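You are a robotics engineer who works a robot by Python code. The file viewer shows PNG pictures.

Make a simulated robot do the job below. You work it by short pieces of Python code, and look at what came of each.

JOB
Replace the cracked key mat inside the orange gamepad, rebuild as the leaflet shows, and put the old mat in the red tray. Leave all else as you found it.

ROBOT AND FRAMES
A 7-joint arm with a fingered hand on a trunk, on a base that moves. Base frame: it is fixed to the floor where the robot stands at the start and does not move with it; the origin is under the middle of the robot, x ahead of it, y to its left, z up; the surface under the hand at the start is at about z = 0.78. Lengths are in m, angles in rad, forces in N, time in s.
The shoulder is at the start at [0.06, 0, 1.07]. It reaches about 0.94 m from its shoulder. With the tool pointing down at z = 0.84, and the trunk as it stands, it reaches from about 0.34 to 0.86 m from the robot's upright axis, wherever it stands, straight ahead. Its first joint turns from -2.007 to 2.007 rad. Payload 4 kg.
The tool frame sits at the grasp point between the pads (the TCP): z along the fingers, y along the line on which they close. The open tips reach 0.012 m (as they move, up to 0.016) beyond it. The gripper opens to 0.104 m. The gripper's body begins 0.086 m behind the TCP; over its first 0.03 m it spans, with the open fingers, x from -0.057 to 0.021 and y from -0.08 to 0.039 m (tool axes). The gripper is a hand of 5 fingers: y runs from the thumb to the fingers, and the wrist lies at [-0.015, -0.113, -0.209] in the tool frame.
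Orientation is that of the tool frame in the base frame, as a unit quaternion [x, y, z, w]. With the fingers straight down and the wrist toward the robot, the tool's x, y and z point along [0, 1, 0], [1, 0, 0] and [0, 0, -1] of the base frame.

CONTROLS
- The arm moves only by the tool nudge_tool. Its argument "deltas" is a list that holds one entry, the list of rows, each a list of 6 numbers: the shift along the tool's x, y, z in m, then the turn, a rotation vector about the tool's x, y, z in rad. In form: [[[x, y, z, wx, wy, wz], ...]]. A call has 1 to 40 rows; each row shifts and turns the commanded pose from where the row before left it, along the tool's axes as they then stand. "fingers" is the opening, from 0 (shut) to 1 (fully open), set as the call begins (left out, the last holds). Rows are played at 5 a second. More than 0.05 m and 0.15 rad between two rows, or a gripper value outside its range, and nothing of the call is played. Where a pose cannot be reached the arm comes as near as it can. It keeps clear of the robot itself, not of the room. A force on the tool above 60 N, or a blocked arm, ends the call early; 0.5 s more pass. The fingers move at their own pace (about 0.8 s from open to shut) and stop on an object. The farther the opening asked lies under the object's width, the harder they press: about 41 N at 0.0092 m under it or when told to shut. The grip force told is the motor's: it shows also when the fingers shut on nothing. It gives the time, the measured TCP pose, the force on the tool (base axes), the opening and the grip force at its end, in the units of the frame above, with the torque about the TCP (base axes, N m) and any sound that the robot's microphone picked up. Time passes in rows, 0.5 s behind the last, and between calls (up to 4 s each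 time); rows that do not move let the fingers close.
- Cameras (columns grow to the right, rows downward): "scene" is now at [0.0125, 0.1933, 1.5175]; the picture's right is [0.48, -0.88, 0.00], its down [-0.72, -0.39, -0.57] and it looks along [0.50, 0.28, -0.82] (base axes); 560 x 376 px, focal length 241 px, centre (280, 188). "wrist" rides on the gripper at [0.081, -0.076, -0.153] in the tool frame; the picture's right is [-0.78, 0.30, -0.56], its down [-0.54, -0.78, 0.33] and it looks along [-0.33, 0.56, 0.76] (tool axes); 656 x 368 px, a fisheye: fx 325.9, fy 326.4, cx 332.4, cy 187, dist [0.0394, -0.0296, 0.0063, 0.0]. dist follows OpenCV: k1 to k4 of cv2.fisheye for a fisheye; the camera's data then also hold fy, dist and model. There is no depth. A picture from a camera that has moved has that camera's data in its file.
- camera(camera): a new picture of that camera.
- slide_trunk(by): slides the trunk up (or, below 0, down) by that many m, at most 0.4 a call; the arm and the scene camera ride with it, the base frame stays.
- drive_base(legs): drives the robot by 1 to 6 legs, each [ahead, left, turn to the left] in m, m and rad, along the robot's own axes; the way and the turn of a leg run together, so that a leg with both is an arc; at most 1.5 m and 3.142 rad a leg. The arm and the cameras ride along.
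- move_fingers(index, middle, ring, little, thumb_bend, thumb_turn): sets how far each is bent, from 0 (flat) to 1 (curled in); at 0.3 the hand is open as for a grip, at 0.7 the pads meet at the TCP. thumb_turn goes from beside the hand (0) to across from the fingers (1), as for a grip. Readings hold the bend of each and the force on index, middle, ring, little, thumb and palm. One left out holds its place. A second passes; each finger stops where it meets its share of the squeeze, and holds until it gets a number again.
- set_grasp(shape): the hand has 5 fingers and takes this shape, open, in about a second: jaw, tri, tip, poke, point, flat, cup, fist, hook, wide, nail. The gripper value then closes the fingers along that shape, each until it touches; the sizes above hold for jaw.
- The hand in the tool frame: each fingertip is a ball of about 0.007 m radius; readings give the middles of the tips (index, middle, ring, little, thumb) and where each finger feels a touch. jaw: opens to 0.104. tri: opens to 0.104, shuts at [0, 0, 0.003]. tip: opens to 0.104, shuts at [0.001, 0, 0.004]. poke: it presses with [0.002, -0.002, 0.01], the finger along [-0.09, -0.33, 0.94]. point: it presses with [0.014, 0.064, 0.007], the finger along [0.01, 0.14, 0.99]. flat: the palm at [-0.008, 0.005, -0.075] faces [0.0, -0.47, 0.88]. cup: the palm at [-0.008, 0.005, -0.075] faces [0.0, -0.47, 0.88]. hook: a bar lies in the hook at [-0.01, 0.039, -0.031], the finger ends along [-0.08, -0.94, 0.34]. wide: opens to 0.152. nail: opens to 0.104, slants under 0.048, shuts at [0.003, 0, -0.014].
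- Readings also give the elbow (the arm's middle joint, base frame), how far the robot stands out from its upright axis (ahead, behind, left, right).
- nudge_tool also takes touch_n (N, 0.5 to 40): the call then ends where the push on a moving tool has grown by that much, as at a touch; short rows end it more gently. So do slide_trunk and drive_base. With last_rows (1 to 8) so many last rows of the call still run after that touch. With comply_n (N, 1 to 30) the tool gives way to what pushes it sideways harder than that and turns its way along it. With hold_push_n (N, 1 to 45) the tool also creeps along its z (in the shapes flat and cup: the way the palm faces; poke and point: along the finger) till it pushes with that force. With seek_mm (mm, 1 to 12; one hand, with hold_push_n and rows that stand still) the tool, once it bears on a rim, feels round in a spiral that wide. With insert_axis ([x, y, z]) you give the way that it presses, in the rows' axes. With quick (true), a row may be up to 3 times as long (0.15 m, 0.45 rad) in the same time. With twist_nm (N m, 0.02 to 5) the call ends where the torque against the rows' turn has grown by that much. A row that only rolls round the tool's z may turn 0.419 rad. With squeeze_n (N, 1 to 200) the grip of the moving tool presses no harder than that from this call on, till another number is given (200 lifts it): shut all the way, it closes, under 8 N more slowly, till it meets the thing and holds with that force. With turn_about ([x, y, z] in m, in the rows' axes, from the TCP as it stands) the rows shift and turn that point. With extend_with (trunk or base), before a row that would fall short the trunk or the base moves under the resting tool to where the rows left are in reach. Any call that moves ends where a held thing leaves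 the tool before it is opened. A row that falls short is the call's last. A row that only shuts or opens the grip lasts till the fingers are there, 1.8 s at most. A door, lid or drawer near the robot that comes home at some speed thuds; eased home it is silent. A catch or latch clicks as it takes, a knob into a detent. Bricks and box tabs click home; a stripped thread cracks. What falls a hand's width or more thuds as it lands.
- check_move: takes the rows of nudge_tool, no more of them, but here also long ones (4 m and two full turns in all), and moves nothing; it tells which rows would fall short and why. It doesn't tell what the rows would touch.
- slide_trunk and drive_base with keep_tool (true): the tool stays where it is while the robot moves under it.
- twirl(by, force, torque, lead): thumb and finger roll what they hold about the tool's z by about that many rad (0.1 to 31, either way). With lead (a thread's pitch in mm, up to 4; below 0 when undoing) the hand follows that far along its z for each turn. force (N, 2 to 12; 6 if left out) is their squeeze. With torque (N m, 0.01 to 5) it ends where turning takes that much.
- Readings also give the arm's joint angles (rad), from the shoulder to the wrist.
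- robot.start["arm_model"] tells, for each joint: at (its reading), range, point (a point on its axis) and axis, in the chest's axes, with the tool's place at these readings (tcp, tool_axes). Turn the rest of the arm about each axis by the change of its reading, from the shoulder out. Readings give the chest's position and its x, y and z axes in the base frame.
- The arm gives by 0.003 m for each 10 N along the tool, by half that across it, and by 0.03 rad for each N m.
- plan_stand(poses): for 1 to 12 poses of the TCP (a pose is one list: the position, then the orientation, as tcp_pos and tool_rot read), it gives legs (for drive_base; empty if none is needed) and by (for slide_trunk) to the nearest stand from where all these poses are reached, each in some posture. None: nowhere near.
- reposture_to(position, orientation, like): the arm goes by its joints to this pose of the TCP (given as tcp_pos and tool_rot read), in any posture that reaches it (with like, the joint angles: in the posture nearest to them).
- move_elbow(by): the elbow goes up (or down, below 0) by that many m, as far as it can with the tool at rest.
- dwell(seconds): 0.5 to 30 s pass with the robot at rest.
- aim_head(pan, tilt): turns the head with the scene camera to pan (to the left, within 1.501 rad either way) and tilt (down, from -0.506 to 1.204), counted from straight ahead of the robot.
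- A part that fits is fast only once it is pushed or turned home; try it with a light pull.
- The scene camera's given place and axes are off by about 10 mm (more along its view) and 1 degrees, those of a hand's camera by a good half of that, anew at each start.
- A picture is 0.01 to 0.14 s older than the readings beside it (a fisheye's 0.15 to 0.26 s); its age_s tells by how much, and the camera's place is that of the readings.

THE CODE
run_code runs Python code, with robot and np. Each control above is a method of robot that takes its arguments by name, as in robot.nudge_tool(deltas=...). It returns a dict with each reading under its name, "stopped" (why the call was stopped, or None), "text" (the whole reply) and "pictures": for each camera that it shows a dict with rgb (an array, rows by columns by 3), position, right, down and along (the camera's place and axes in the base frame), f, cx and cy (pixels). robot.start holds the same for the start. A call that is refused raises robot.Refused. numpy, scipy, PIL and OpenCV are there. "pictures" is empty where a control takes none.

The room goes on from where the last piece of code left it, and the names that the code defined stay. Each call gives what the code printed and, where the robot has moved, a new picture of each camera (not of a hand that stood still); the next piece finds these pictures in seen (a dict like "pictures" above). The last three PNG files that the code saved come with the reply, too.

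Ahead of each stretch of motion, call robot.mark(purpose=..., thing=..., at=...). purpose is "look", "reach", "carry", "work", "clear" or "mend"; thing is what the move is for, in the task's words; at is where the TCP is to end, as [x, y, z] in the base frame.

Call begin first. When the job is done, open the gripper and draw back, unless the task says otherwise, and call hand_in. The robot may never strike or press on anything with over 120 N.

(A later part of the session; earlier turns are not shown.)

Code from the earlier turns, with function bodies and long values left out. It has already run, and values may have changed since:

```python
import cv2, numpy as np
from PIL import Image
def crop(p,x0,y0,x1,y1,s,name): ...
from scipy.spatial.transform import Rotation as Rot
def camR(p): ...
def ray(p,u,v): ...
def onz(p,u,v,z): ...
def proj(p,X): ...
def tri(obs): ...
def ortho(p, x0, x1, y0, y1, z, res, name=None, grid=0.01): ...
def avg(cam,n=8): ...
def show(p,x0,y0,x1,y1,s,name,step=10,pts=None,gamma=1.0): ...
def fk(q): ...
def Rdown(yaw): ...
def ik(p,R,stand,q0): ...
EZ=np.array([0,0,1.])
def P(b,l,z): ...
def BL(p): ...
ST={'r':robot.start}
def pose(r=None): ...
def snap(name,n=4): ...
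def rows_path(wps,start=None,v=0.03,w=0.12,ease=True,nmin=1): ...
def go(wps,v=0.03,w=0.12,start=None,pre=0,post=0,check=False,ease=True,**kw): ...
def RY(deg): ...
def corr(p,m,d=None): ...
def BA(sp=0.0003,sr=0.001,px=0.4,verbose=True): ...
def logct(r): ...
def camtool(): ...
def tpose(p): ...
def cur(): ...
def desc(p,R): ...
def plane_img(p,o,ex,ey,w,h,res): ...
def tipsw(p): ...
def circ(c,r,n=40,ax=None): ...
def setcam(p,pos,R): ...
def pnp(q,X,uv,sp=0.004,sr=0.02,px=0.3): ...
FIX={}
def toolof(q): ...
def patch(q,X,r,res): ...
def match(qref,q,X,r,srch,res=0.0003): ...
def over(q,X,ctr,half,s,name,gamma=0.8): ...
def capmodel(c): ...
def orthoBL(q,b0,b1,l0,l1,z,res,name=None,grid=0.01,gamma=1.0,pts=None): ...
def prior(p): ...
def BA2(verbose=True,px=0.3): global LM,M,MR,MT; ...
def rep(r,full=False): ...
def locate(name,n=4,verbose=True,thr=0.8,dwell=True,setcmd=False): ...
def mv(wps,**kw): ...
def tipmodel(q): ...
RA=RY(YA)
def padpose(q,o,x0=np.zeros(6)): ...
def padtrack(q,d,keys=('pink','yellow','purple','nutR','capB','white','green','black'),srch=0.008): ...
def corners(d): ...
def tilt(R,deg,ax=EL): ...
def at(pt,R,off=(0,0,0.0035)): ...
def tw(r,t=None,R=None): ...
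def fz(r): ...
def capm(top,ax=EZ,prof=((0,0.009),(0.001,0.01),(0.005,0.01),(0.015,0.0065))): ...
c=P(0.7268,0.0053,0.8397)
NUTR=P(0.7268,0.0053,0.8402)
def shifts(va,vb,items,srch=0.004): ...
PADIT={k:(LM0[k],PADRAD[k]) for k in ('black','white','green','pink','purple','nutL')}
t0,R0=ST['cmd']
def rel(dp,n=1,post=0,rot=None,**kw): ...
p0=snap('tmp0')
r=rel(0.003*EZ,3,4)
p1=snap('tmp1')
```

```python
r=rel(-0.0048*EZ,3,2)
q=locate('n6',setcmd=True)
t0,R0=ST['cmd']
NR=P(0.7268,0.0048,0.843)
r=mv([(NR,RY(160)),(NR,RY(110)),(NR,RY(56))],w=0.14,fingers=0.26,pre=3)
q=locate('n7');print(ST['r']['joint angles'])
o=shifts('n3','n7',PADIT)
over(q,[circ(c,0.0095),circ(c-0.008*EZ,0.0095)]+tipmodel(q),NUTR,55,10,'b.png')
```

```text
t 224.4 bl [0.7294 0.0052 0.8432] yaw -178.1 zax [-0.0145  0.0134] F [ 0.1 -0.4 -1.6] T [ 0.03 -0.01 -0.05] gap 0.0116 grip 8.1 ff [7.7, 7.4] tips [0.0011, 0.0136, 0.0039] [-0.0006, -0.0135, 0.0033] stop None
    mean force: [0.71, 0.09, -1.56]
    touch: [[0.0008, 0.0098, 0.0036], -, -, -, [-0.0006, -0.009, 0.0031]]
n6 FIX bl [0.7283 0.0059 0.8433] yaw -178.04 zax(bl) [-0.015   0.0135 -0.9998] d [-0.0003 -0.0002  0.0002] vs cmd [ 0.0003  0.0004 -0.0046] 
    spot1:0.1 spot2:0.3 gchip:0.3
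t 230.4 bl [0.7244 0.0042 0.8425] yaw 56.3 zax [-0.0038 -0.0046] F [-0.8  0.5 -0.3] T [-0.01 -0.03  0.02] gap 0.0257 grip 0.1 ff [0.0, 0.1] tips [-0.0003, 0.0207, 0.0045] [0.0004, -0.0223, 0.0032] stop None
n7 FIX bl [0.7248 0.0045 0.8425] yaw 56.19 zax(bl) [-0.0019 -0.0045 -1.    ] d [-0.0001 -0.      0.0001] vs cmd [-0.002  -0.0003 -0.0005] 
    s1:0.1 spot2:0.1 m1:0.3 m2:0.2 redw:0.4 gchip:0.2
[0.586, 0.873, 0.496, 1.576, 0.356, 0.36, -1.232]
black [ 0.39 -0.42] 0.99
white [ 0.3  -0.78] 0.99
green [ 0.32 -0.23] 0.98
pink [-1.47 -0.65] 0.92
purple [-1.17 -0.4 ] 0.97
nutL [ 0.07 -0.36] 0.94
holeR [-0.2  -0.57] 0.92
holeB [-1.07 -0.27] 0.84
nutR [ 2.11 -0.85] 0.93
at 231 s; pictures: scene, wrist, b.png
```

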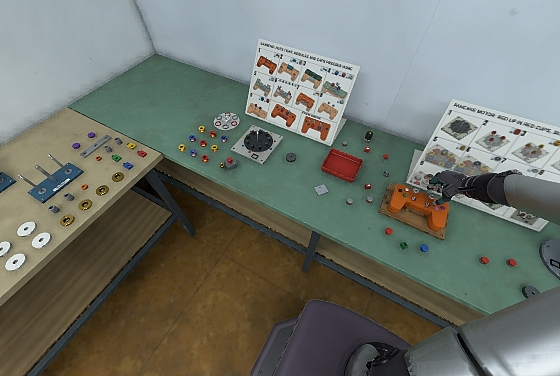

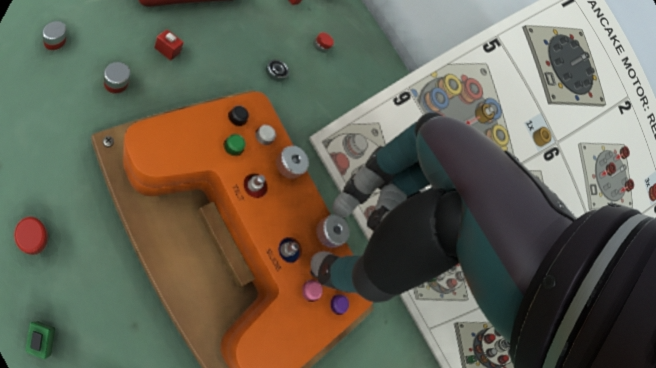

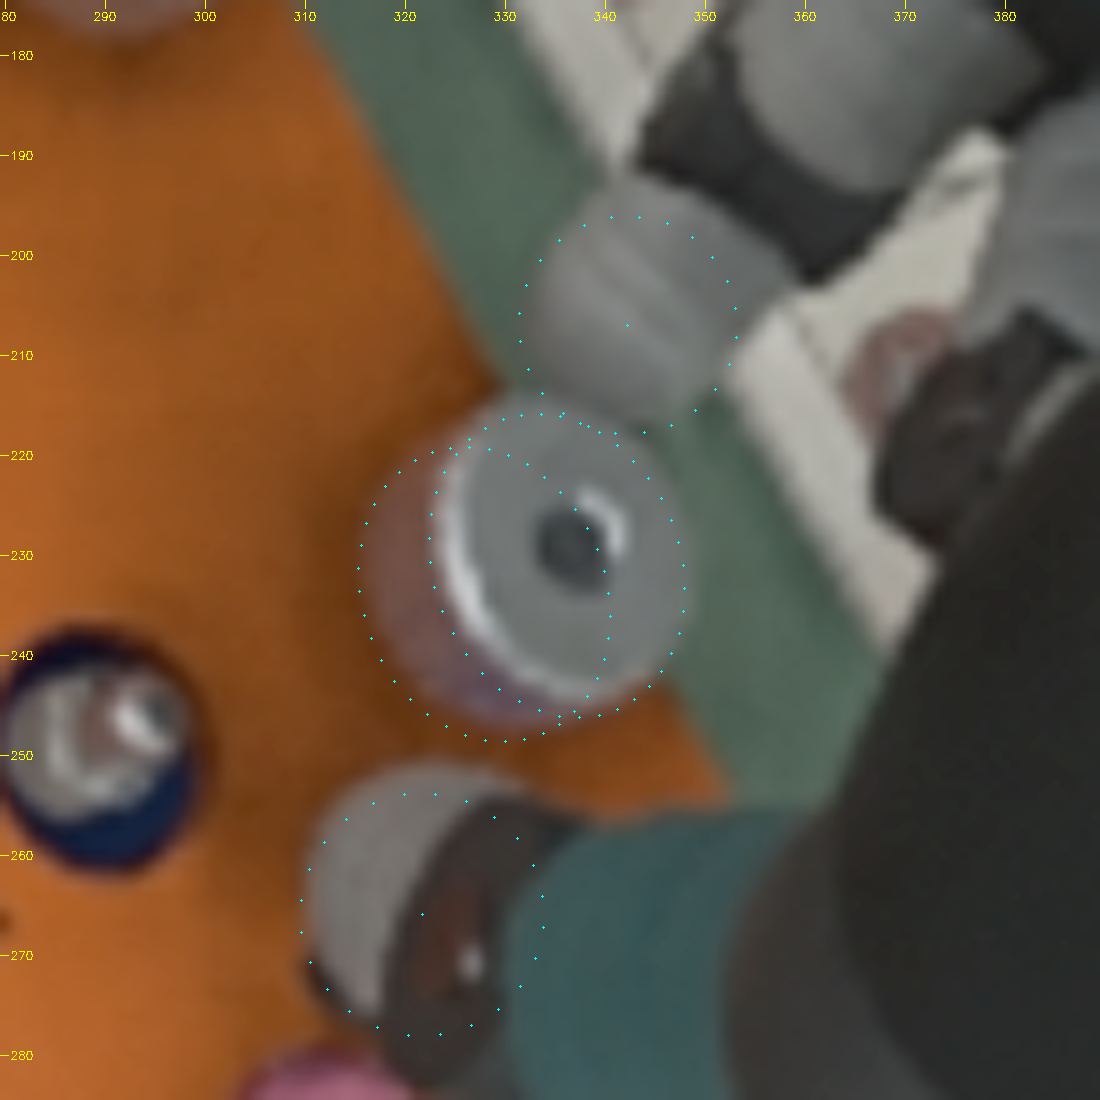

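```python
ST['cmd']=ST['fix']
robot.mark(purpose='work',thing='right nut',at=(NUTR+0.008*EZ).tolist())
r=mv([(P(0.7262,0.0060,0.8438),RY(49))],v=0.002)
r=rep(robot.twirl(by=-12.5,force=7,lead=-1.2))
q=locate('n8');print(ST['r']['joint angles'])
o=shifts('n3','n8',PADIT,0.006)
over(q,[circ(c,0.0095),circ(c-0.008*EZ,0.0095)]+tipmodel(q),NUTR,55,10,'b.png')
```

```text
t 231.8 bl [0.7271 0.0047 0.8438] yaw 49.0 zax [-0.0002  0.0057] F [-0.7 -0.3 -1.4] T [-0.02 -0.05  0.03] gap 0.0257 grip 0.1 ff [0.1, 0.0] tips [-0.0003, 0.0207, 0.0045] [0.0004, -0.0223, 0.0032] stop None
t 257.1 bl [0.7272 0.0033 0.8485] yaw 178.7 zax [-0.0052  0.0022] F [-1.  -0.4  0.7] T [ 0.03 -0.01  0.02] gap 0.0127 grip 6.9 ff [6.3, 6.1] tips [0.0005, 0.0121, 0.0039] [0.0003, -0.0146, 0.0025] stop it has come off its thread and is still held
    touch: [[0.0014, 0.0079, 0.0043], -, -, -, [0.0004, -0.0099, 0.0033]]
    fingers rolled: -5.411
    strokes: 3
    stopped: it has come off its thread and is still held
n8 FIX bl [0.7274 0.0038 0.85  ] yaw 178.69 zax(bl) [-0.0066  0.001  -1.    ] d [0.0001 0.0004 0.0006] vs cmd [ 0.0012 -0.0022  0.0062] 
    spot1:0.2 spot2:0.1
[0.257, 1.396, 0.677, 0.464, -0.393, 1.965, -2.663]
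black [-5.72  1.93] -0.0
green [2.81 2.64] 0.28
pink [-0.83 -1.96] 0.74
purple [ 1.94 -4.04] 0.58
nutL [ 5.23 -1.52] 0.22
holeR [-0.19 -3.3 ] 0.35
holeB [-0.4  -1.18] 0.44
nutR [-1.05  3.52] 0.61
at 258 s; pictures: scene, wrist, b.png
```

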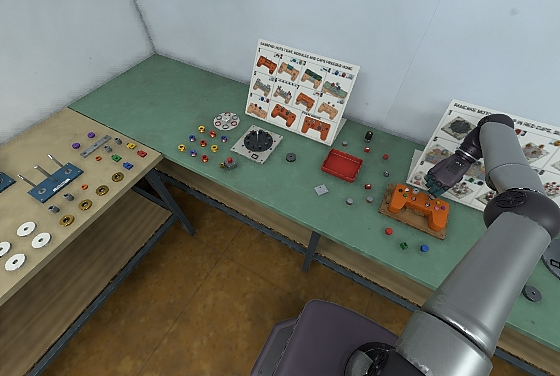

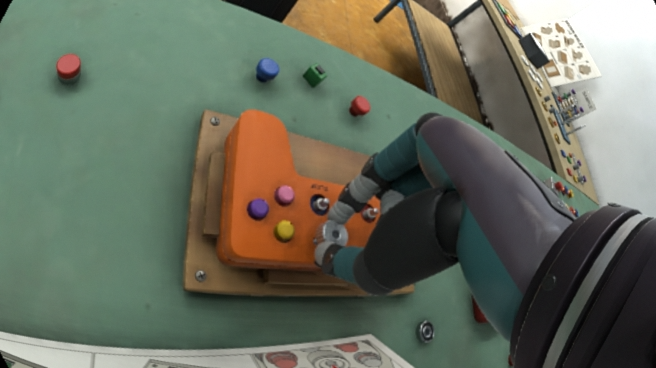

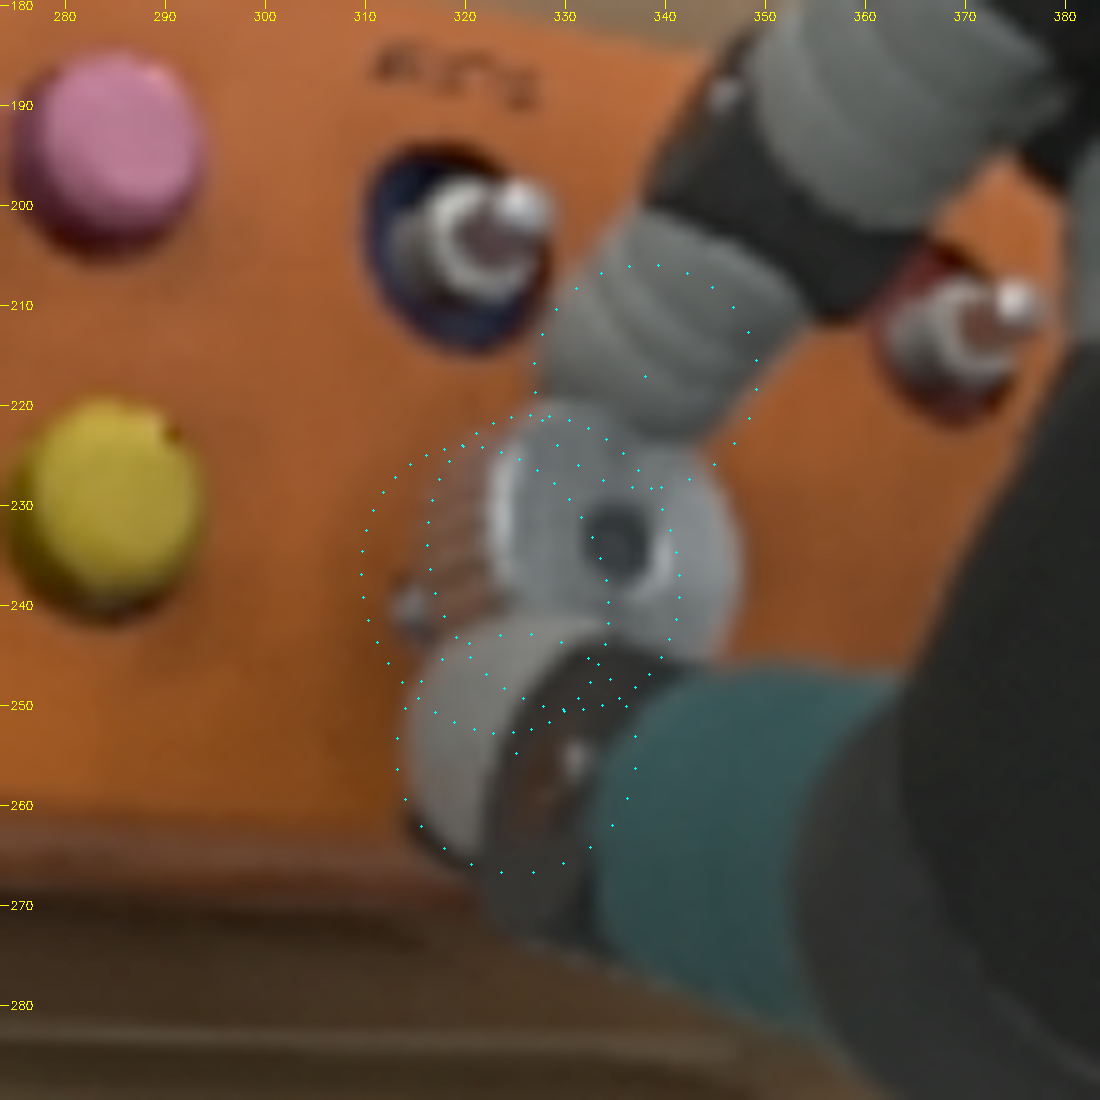

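```python
ST['cmd']=ST['fix'];t0,R0=ST['cmd']
PKN1=P(0.525,0.075,0.78)
robot.mark(purpose='carry',thing='right nut',at=(PKN1+0.014*EZ).tolist())
r=mv([(t0+0.013*EZ,R0)],v=0.002,touch_n=2.5,post=2);print(fz(r))
q=locate('n9')
over(q,None,t0,55,10,'b.png')
```

```text
t 260.0 bl [0.7268 0.0041 0.8628] yaw 178.7 zax [-0.0052  0.0022] F [0.5 0.1 0.2] T [-0.01  0.02 -0.03] gap 0.0137 grip 8.8 ff [7.5, 7.4] tips [0.0005, 0.0121, 0.0039] [-0.0002, -0.015, 0.0037] stop None
    mean force: [0.24, 0.02, -0.33]
    touch: [[0.0005, 0.0077, 0.0043], -, -, -, [0.0002, -0.0085, 0.0033]]
[ 0.2291 -0.0742 -0.33  ]
n9 FIX bl [0.7267 0.0041 0.8628] yaw 178.72 zax(bl) [-0.0058  0.0013 -1.    ] d [0.0004 0.0005 0.0001] vs cmd [-0.0007  0.0003 -0.0001] 
    spot1:0.1 spot2:0.0 gchip:0.1
at 261 s; pictures: scene, wrist, b.png
```

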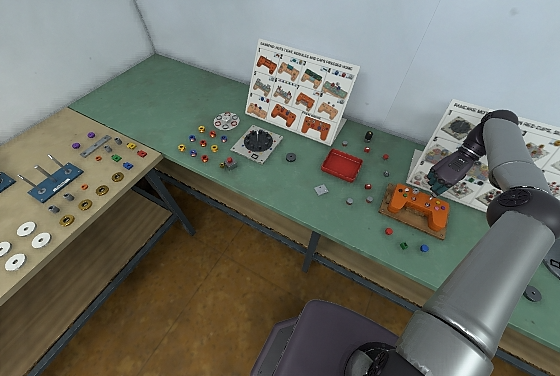

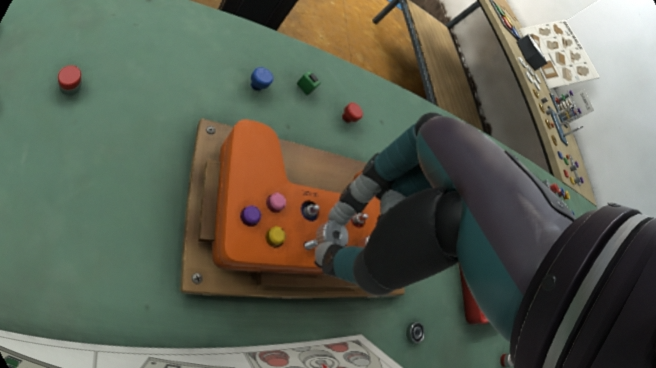

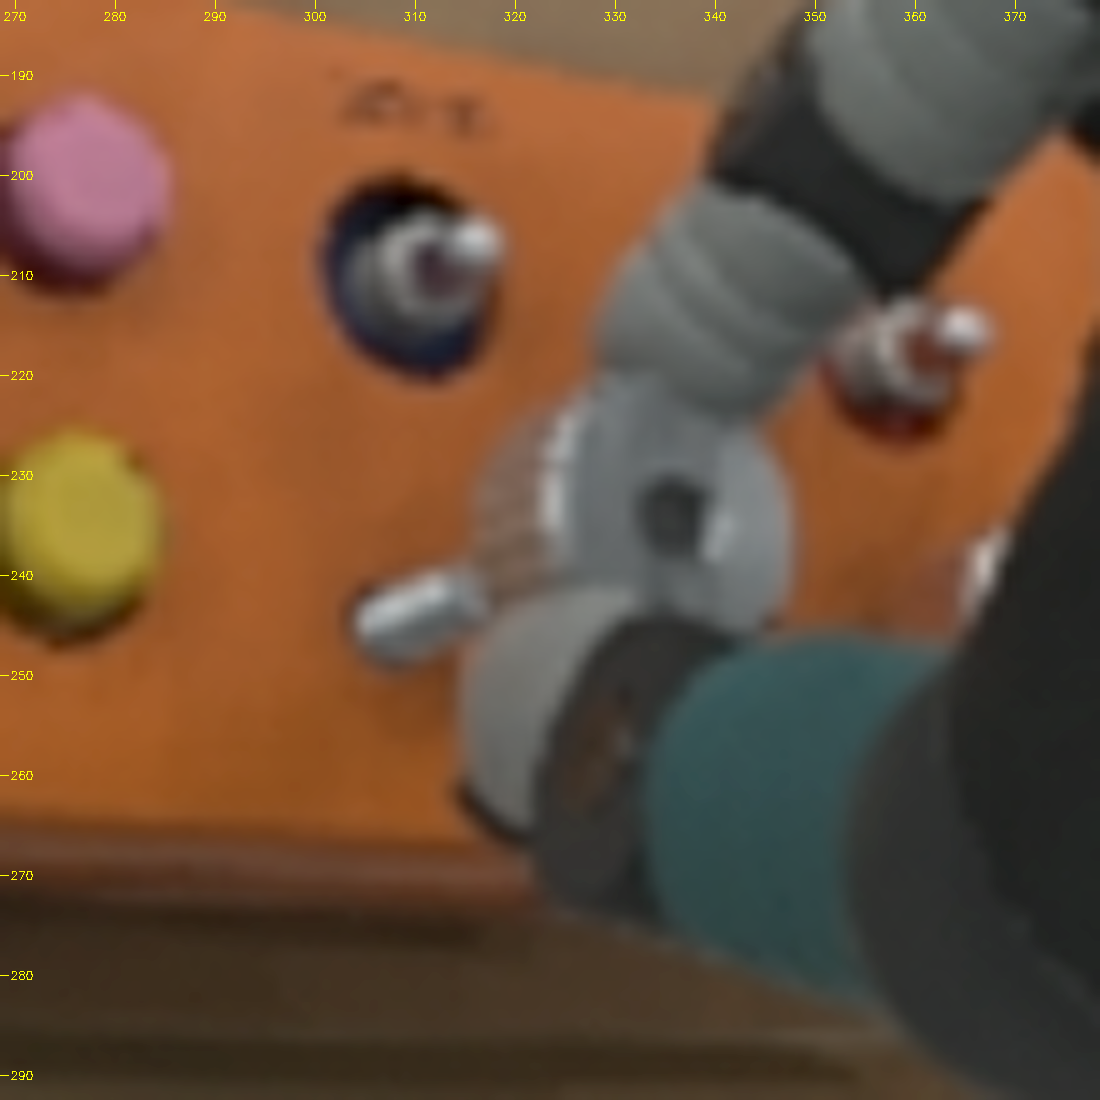

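```python
def setdown(pk,R,z_hi,z_lo,name,touch=2.0):
    r=mv([(pk+(z_lo-pk[2])*EZ,R)],v=0.0015,ease=False,touch_n=touch,post=0)
    q=locate(name,setcmd=True);print('F',fz(ST['r']),'ff',ST['r']['finger forces']);return q
r=mv([(P(0.66,0.03,0.868),RY(150)),(P(0.56,0.065,0.85),RY(118)),(PKN1+0.04*EZ,RA),(PKN1+0.021*EZ,RA)],v=[0.025,0.025,0.02,0.008],post=2)
q=setdown(PKN1,RA,0,0.788,'n10')
over(q,None,ST['fix'][0],55,10,'b.png')
```

```text
t 264.6 bl [0.5234 0.0757 0.8008] yaw 112.7 zax [-0.0024 -0.0016] F [-0.7  0.5  0.2] T [-0.02 -0.   -0.03] gap 0.0135 grip 7.2 ff [7.7, 7.7] tips [0.0005, 0.0121, 0.0039] [0.0002, -0.0144, 0.0018] stop None
    mean force: [-0.2, -0.01, -0.13]
    touch: [[0.0011, 0.0097, 0.0044], -, -, -, [-0.0004, -0.0087, 0.0031]]
t 266.5 bl [0.5231 0.0749 0.7955] yaw 112.7 zax [-0.0024 -0.0016] F [ 0.4 -1.7  0.6] T [-0.01  0.   -0.01] gap 0.0135 grip 7.6 ff [7.3, 7.6] tips [0.0005, 0.0121, 0.0039] [0.0, -0.0138, 0.0027] stop stopped in row 7: the force on the tool changed by as much as was asked; the commanded pose now lies on the row's line, as far along as the tool got
    touch: [[0.0019, 0.0087, 0.004], -, -, -, [-0.0006, -0.0089, 0.0032]]
    stopped in row 7: the force on the tool changed by as much as was asked; the commanded pose now lies on the row's line, as far along as the tool got
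n10 FIX bl [0.5243 0.0743 0.7953] yaw 112.71 zax(bl) [-0.0026 -0.0009 -1.    ] d [ 0.0011 -0.0006  0.0001] vs cmd [-0.0007 -0.0007  0.0073] 
    gchip:0.1 mc2:0.2 mc3:0.2 mc4:0.3
F [-0.3535 -0.2749  1.09  ] ff [7.2, 0.0, 0.0, 0.0, 7.6, 0.0]
at 267 s; pictures: scene, wrist, b.png
```

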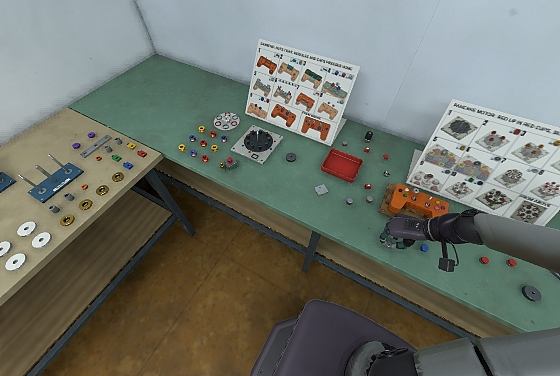

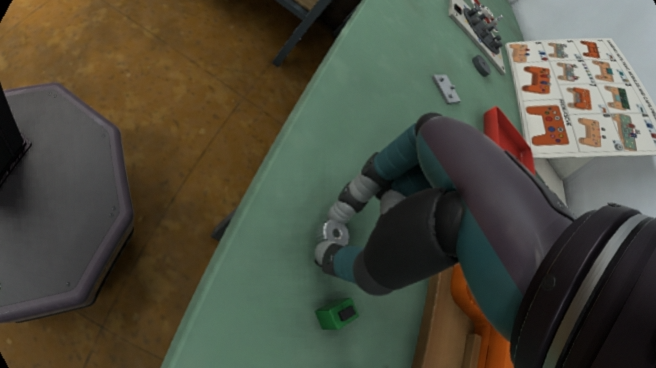

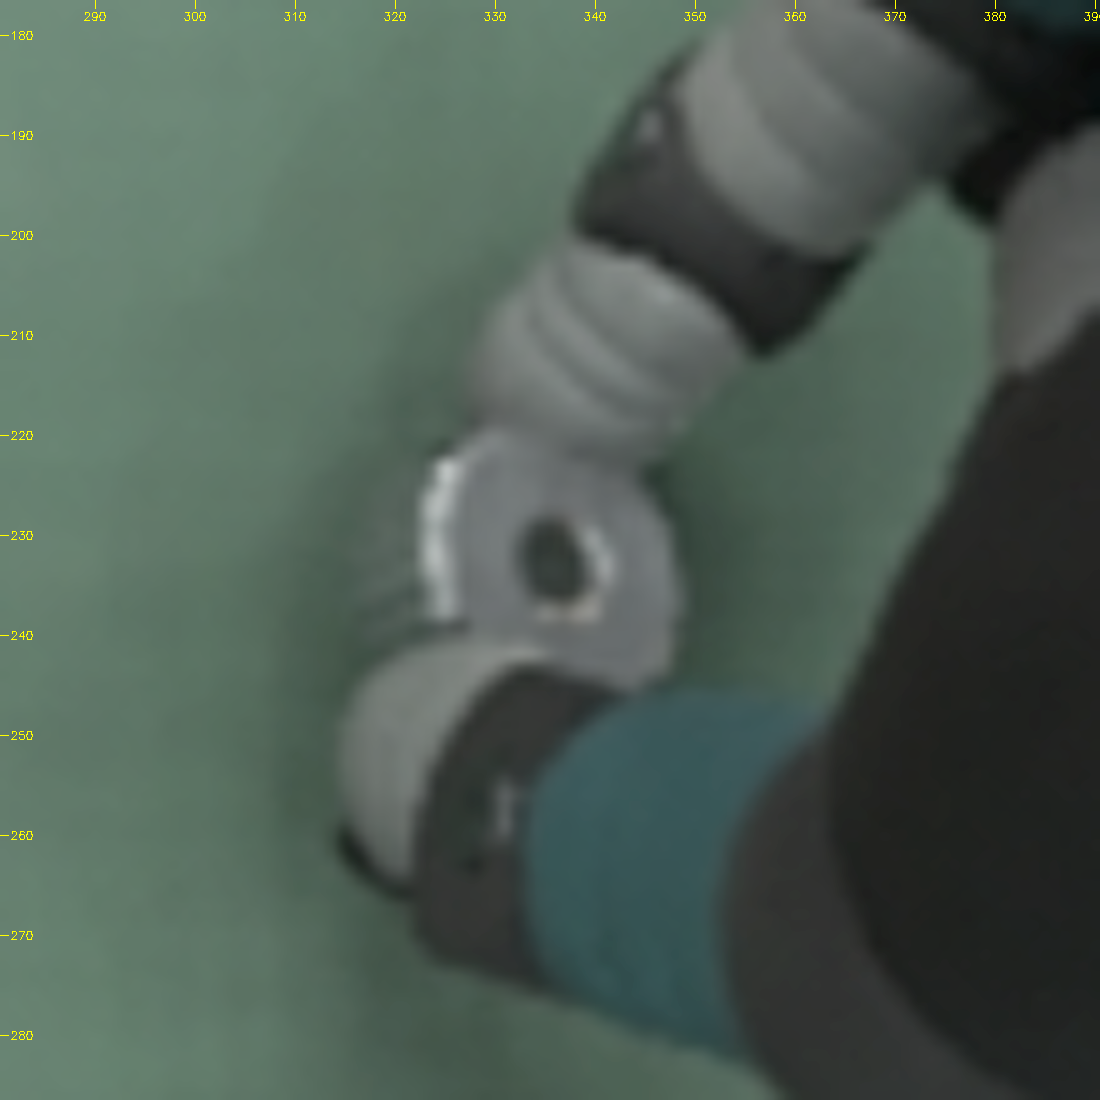

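```python
t0,R0=ST['cmd'];N1=t0.copy()
robot.mark(purpose='clear',thing='right nut',at=(t0+0.03*EZ).tolist())
NUTL=P(0.7257,0.0556,0.8412);RN=RY(62)
r=mv([(t0+0.03*EZ,R0)],v=0.012,fingers=0.26,pre=3)
robot.mark(purpose='reach',thing='left nut',at=NUTL.tolist())
r=mv([(P(0.60,0.07,0.862),RY(95)),(NUTL+P(-0.015,0,0.028),RN),(NUTL+0.012*EZ,RN)],v=[0.025,0.03,0.008],w=0.13)
q=locate('n11',setcmd=True)
cL=onz(q,*proj(q,P(0.7257,0.0556,0.8398)),0.8398)
over(q,[circ(cL,0.0095),circ(cL-0.008*EZ,0.0095)]+tipmodel(q),NUTL,55,10,'b.png')
```

```text
t 269.8 bl [0.5244 0.0759 0.825 ] yaw 112.8 zax [-0.0024 -0.0016] F [ 0.6  0.2 -0.7] T [ 0.03  0.01 -0.01] gap 0.0259 grip 0.0 ff [0.0, 0.1] tips [-0.0004, 0.0206, 0.0046] [-0.0001, -0.0222, 0.0026] stop None
t 273.1 bl [0.7252 0.0578 0.8532] yaw 62.2 zax [0.0012 0.0016] F [ 0.5 -0.6 -0.8] T [0.   0.01 0.01] gap 0.0259 grip 0.1 ff [0.0, 0.0] tips [-0.0004, 0.0206, 0.0046] [-0.0001, -0.0222, 0.0026] stop None
n11 FIX bl [0.7245 0.0569 0.8536] yaw 62.26 zax(bl) [ 0.001   0.0017 -1.    ] d [-0.0008 -0.0006  0.0001] vs cmd [-0.0012  0.0013  0.0004] 
    s1:0.5 s3:1.2 spot1:0.1 m1:0.4 m2:0.5 redw:0.1 mc3:0.4
at 274 s; pictures: scene, wrist, b.png
```

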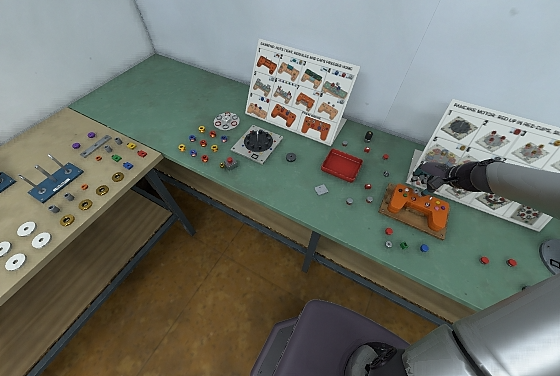

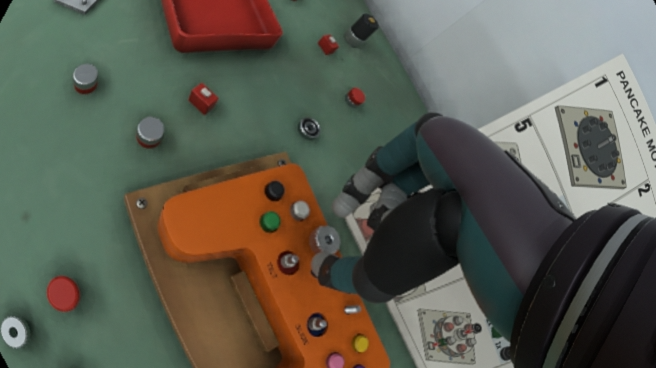

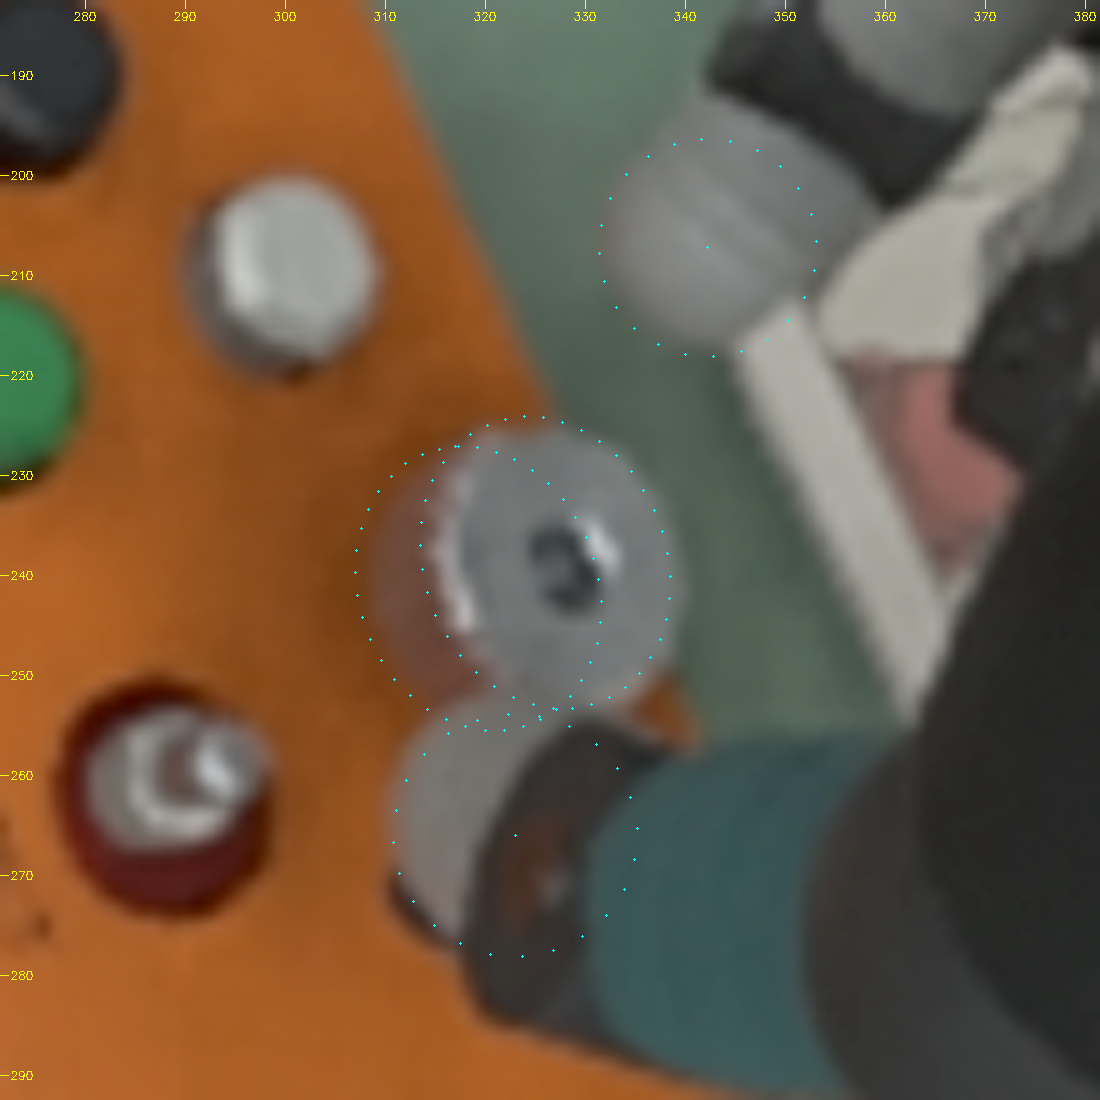

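```python
cL=onz(q,327.7,239.2,0.8398);print(BL(cL))
NUTL=cL+0.001*EZ
r=mv([(NUTL,RN)],v=0.004,touch_n=3)
robot.mark(purpose='work',thing='left nut',at=(NUTL+0.008*EZ).tolist())
r=rep(robot.twirl(by=-12.5,force=9,lead=-1.2))
q=locate('n12');print(ST['r']['joint angles'])
over(q,[circ(cL,0.0095),circ(cL-0.008*EZ,0.0095)]+tipmodel(q),NUTL,55,10,'b.png')
```

```text
[0.7265 0.0549 0.8398]
t 275.2 bl [0.7269 0.0542 0.8397] yaw 61.8 zax [-0.002  0.004] F [-0.9  0.5 -0.2] T [-0.01 -0.02  0.03] gap 0.0259 grip 0.1 ff [0.1, 0.0] tips [-0.0004, 0.0206, 0.0046] [-0.0001, -0.0222, 0.0026] stop None
t 353.4 bl [0.7275 0.0536 0.8404] yaw 174.7 zax [-0.0039  0.005 ] F [ 0.8  0.3 -0.3] T [ 0.02 -0.03  0.  ] gap 0.0617 grip 0.0 ff [0.0, 0.1] tips [-0.0006, 0.0396, 0.0038] [-0.0004, -0.0385, 0.0028] stop None
    mean force: [-0.1, 0.32, 4.97]
    fingers rolled: -11.519
    strokes: 5
n12 FIX bl [0.727  0.0547 0.8414] yaw 174.68 zax(bl) [-0.0039  0.0043 -1.    ] d [-0.0002  0.0007  0.0005] vs cmd [ 0.0005 -0.0002  0.0006] 
    spot1:0.1 spot2:0.1 gchip:0.2
[0.241, 1.398, 0.789, 0.543, -0.412, 1.883, -2.496]
at 354 s; pictures: scene, wrist, b.png
```

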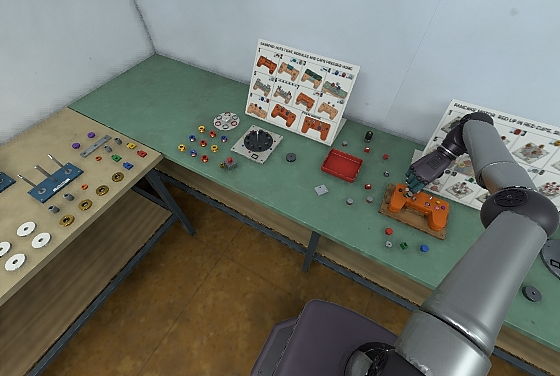

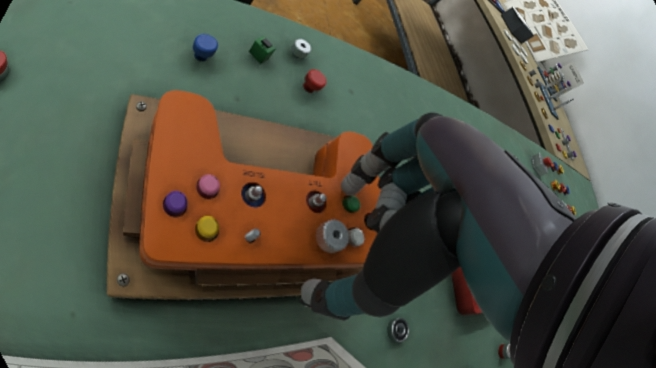

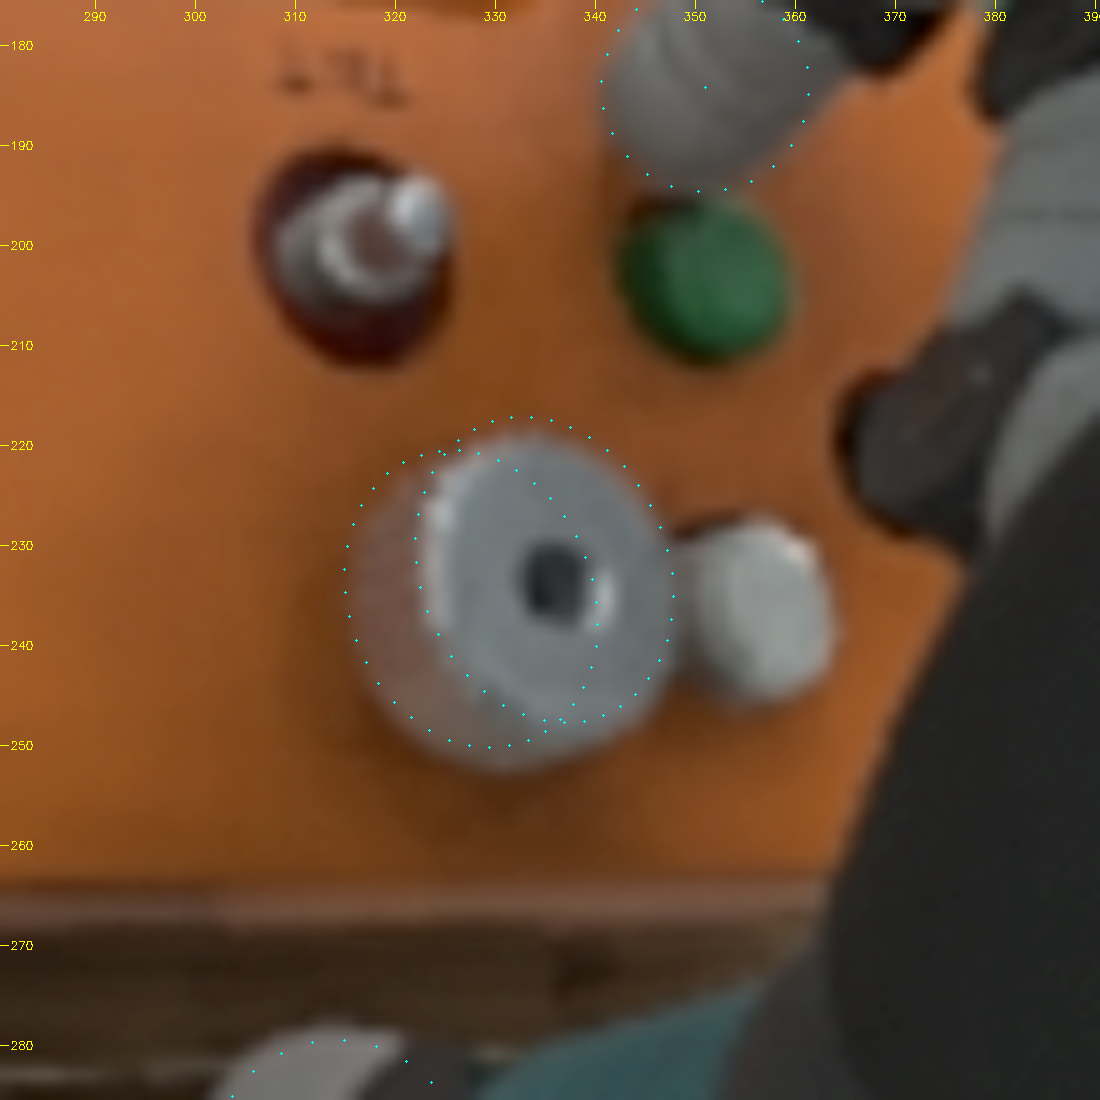

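```python
ims=[orthoBL(FIX[v],0.685,0.745,0.0,0.10,0.830,0.00015,None,0.005,gamma=0.8) for v in ('n11','n12')]
Image.fromarray(np.hstack(ims)).save('a.png')
for v in ('n11','n12'):
    dd=cL-FIX[v]['position'];print(v,BL(dd)[:2]/-dd[2])
print(r['text'])
```

```text
n11 [ 0.7305 -0.0511]
n12 [-0.2625  0.74  ]
time: 353.4
tcp_pos: [0.6505, 0.3302, 0.8404]
tool_rot: [-0.674, 0.739, 0.003, -0.001]
wrist_force: [0.6, 0.6, -0.3]
mean force: [-0.1, 0.32, 4.97]
wrist_torque: [0.03, -0.02, 0.0]
finger_gap: 0.0617
grip_force: 0.0
shape: tip
bend: [0.45, 0.93, 0.95, 0.96, 0.45, 1.0]
finger forces: [0.0, 0.0, 0.0, 0.0, 0.1, 0.0]
fingertips: [[-0.0006, 0.0396, 0.0038], [-0.009, -0.0029, -0.0469], [-0.025, -0.0075, -0.0562], [-0.0373, -0.0074, -0.0622], [-0.0004, -0.0385, 0.0028]]
joint angles: [0.241, 1.398, 0.789, 0.543, -0.412, 1.883, -2.496]
elbow: [0.4696, 0.1612, 1.1254]
trunk travel left (down, up): [-0.645, 0.345]
robot x, y, heading: [0.0703, 0.0859, 0.392]
stands out: [0.791, 0.276, 0.276, 0.276]
chest position: [0.0752, 0.0865, 1.0657]
chest axes: [[0.9242, 0.382, -0.0024], [-0.382, 0.9242, -0.0004], [0.002, 0.0013, 1.0]]
head pan, tilt: [0.501, 0.956]
fingers rolled: -11.519
strokes: 5
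at 354 s; pictures: a.png
```

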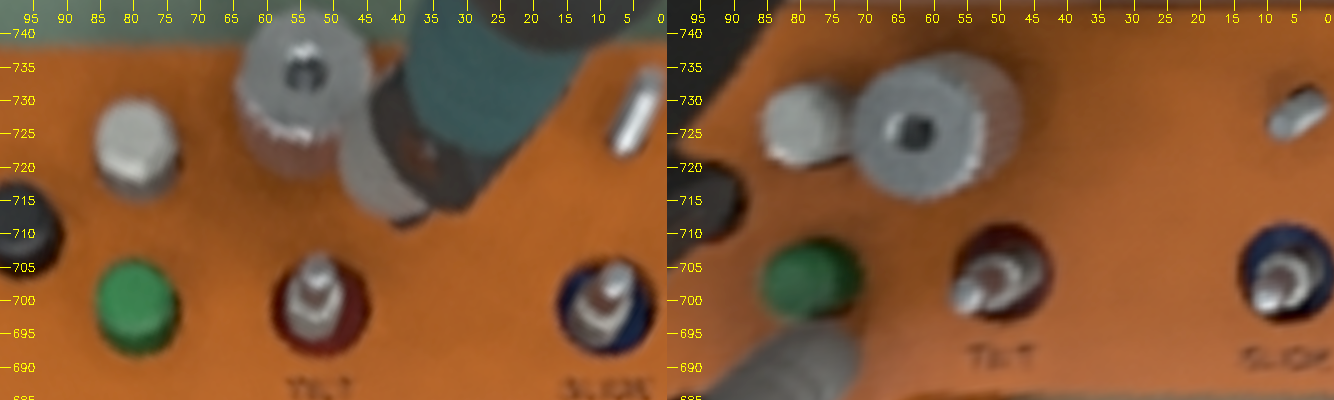

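```python
ST['cmd']=ST['fix']
NL=P(0.7268,0.0550,0.8422)
robot.mark(purpose='mend',thing='left nut',at=(NL+0.006*EZ).tolist())
def arc(p0,p1,y0,y1,step=13.0):
    n=int(np.ceil(abs(y1-y0)/step));return [(p0+(p1-p0)*(i+1)/n,RY(y0+(y1-y0)*(i+1)/n)) for i in range(n)]
def roll(p1,y1,step=14.0,pre=0,post=0,**kw):
    p0,R0=ST['cmd'];y0=np.degrees(np.arctan2(R0[1,1],R0[0,1]));y0=y0+360 if y0<-100 else y0
    n=max(2,int(np.ceil(abs(y1-y0)/step)));w=np.r_[0.5,np.ones(n-1),0.5];rows=[]
    dz=(p1-p0)
    pc,Rc=p0,R0
    for f in np.cumsum(w)/w.sum():
        Rn=R0@Rot.from_rotvec([0,0,-np.radians(y1-y0)*f]).as_matrix();pn=p0+dz*f
        rows.append([float(x) for x in np.r_[Rc.T@(pn-pc),0,0,Rot.from_matrix(Rc.T@Rn).as_rotvec()[2]]]);pc,Rc=pn,Rn
    r=rep(robot.nudge_tool(deltas=[[[0.]*6]*pre+rows+[[0.]*6]*post],**kw));ST['cmd']=(pc,Rc);return r
r=mv([(NL,RY(165))],fingers=0.245,post=2,w=0.1)
r=roll(NL,65)
q=locate('n13')
over(q,[circ(cL,0.0095),circ(cL-0.008*EZ,0.0095)]+tipmodel(q),NUTL,55,10,'b.png')
o=shifts('n11','n13',{**{k:PADIT[k] for k in ('black','white','green','holeR','holeB')},'nutL':(cL,0.005)})
```

```text
t 355.3 bl [0.7276 0.0538 0.8407] yaw 165.3 zax [-0.0033 -0.003 ] F [-0.1  0.1  0. ] T [ 0.03 -0.   -0.01] gap 0.0267 grip 0.1 ff [0.1, 0.0] tips [-0.0001, 0.0165, 0.0032] [-0.0004, -0.0201, 0.0022] stop None
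    mean force: [-0.31, 0.23, 0.04]
t 357.6 bl [0.7273 0.0547 0.8421] yaw 64.9 zax [ 0.0016 -0.0012] F [ 0.3 -1.1  0.6] T [ 0.03  0.02 -0.03] gap 0.0241 grip 0.1 ff [0.0, 0.0] tips [-0.0002, 0.0202, 0.0037] [-0.0003, -0.0206, 0.0033] stop None
n13 FIX bl [0.7255 0.055  0.8421] yaw 65.03 zax(bl) [ 0.0024 -0.0045 -1.    ] d [-0.0013  0.0005  0.0001] vs cmd [-0.0013  0.     -0.0001] 
    s1:0.4 spot1:0.1 m1:0.4 m2:0.1 redw:0.3
black [2.09 1.18] 0.99
white [1.35 1.72] 0.95
green [1.75 1.31] 0.98
holeR [0.86 0.21] 0.86
holeB [0.64 1.06] 0.91
nutL [1.84 0.64] 0.91
at 358 s; pictures: scene, wrist, b.png
```

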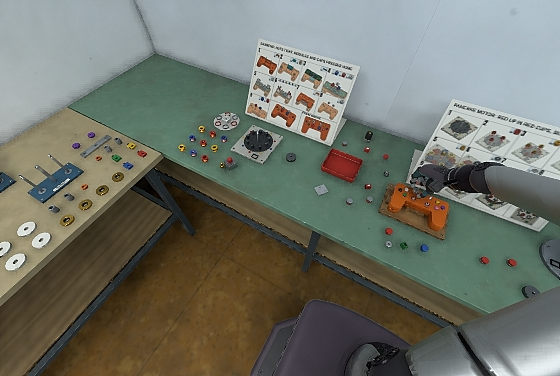

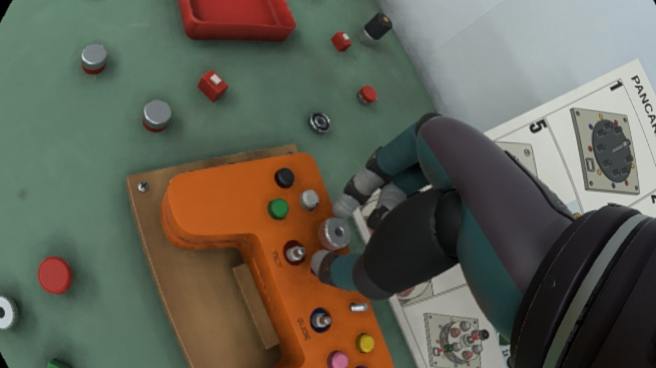

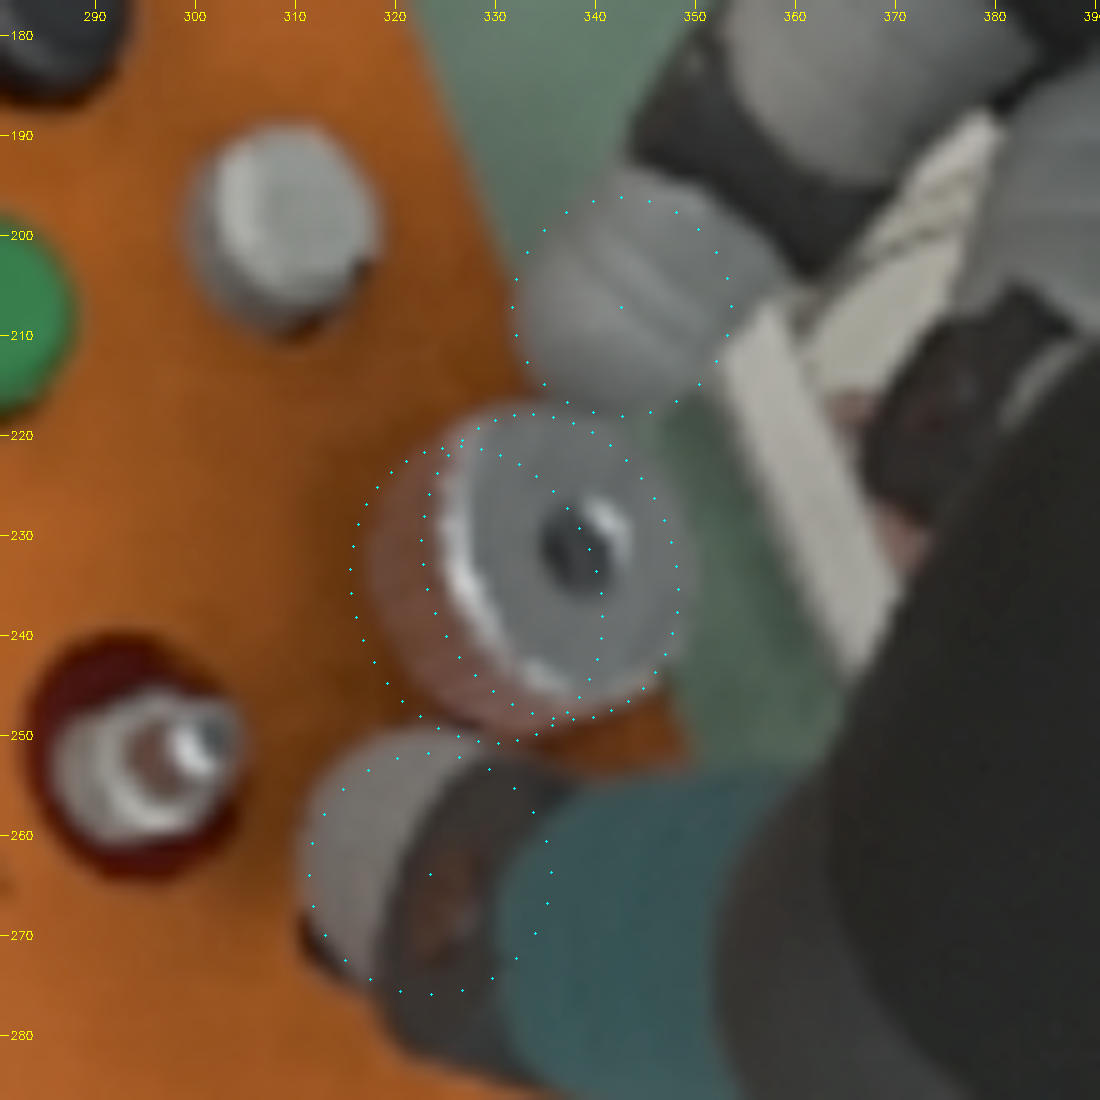

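```python
ST['cmd']=ST['fix'];NL=P(0.7274,0.0556,0.8418)
robot.mark(purpose='work',thing='left nut',at=(NL+0.006*EZ).tolist())
r=mv([(NL,RY(65))],fingers=0.0,squeeze_n=10,post=3)
NL=NL+0.00035*EZ
r=roll(NL,166,step=12,post=2);print(fz(r))
```

```text
t 359.4 bl [0.7269 0.0561 0.8406] yaw 65.0 zax [-0.0061  0.0018] F [-1.8  0.  -0.1] T [0.   0.   0.03] gap 0.0128 grip 10.7 ff [7.1, 8.8] tips [0.0006, 0.0132, 0.0041] [0.0, -0.016, 0.0033] stop None
    mean force: [-0.98, -0.95, 0.28]
    touch: [[-0.0006, 0.0075, 0.0042], -, -, -, [-0.0012, -0.0105, 0.003]]
t 362.3 bl [0.7284 0.0557 0.841 ] yaw 165.9 zax [-0.0035  0.0053] F [-1.  -0.8  0.3] T [ 0.06  0.02 -0.04] gap 0.0135 grip 4.2 ff [5.1, 4.5] tips [0.0002, 0.014, 0.0036] [0.0, -0.016, 0.0033] stop None
    mean force: [-0.37, -1.44, 0.12]
    touch: [[-0.0003, 0.009, 0.0046], -, -, -, [-0.0004, -0.0091, 0.0032]]
[-0.897  -1.1857  0.12  ]
at 362 s; pictures: scene, wrist
```

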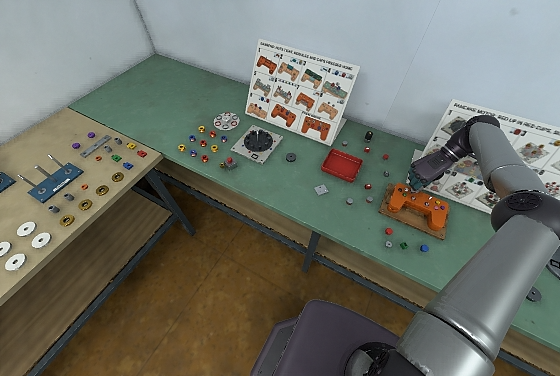

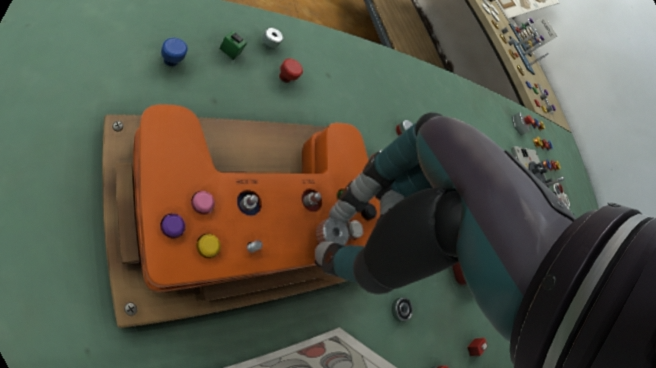

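```python
q=locate('n14');show(q,90,90,400,340,4.2,'a.png',20)
show(FIX['n12'],90,70,400,320,4.2,'b.png',20)
show(FIX['n13'],120,140,400,368,4.2,'c.png',20)
```

```text
n14 FIX bl [0.7285 0.0555 0.8418] yaw 165.80 zax(bl) [-0.0032  0.0031 -1.    ] d [-0.0002  0.0001  0.0003] vs cmd [ 0.0011 -0.0001 -0.0003] 
    spot1:0.2 spot2:0.4 gchip:0.3
at 363 s; pictures: scene, wrist, a.png, b.png, c.png
```

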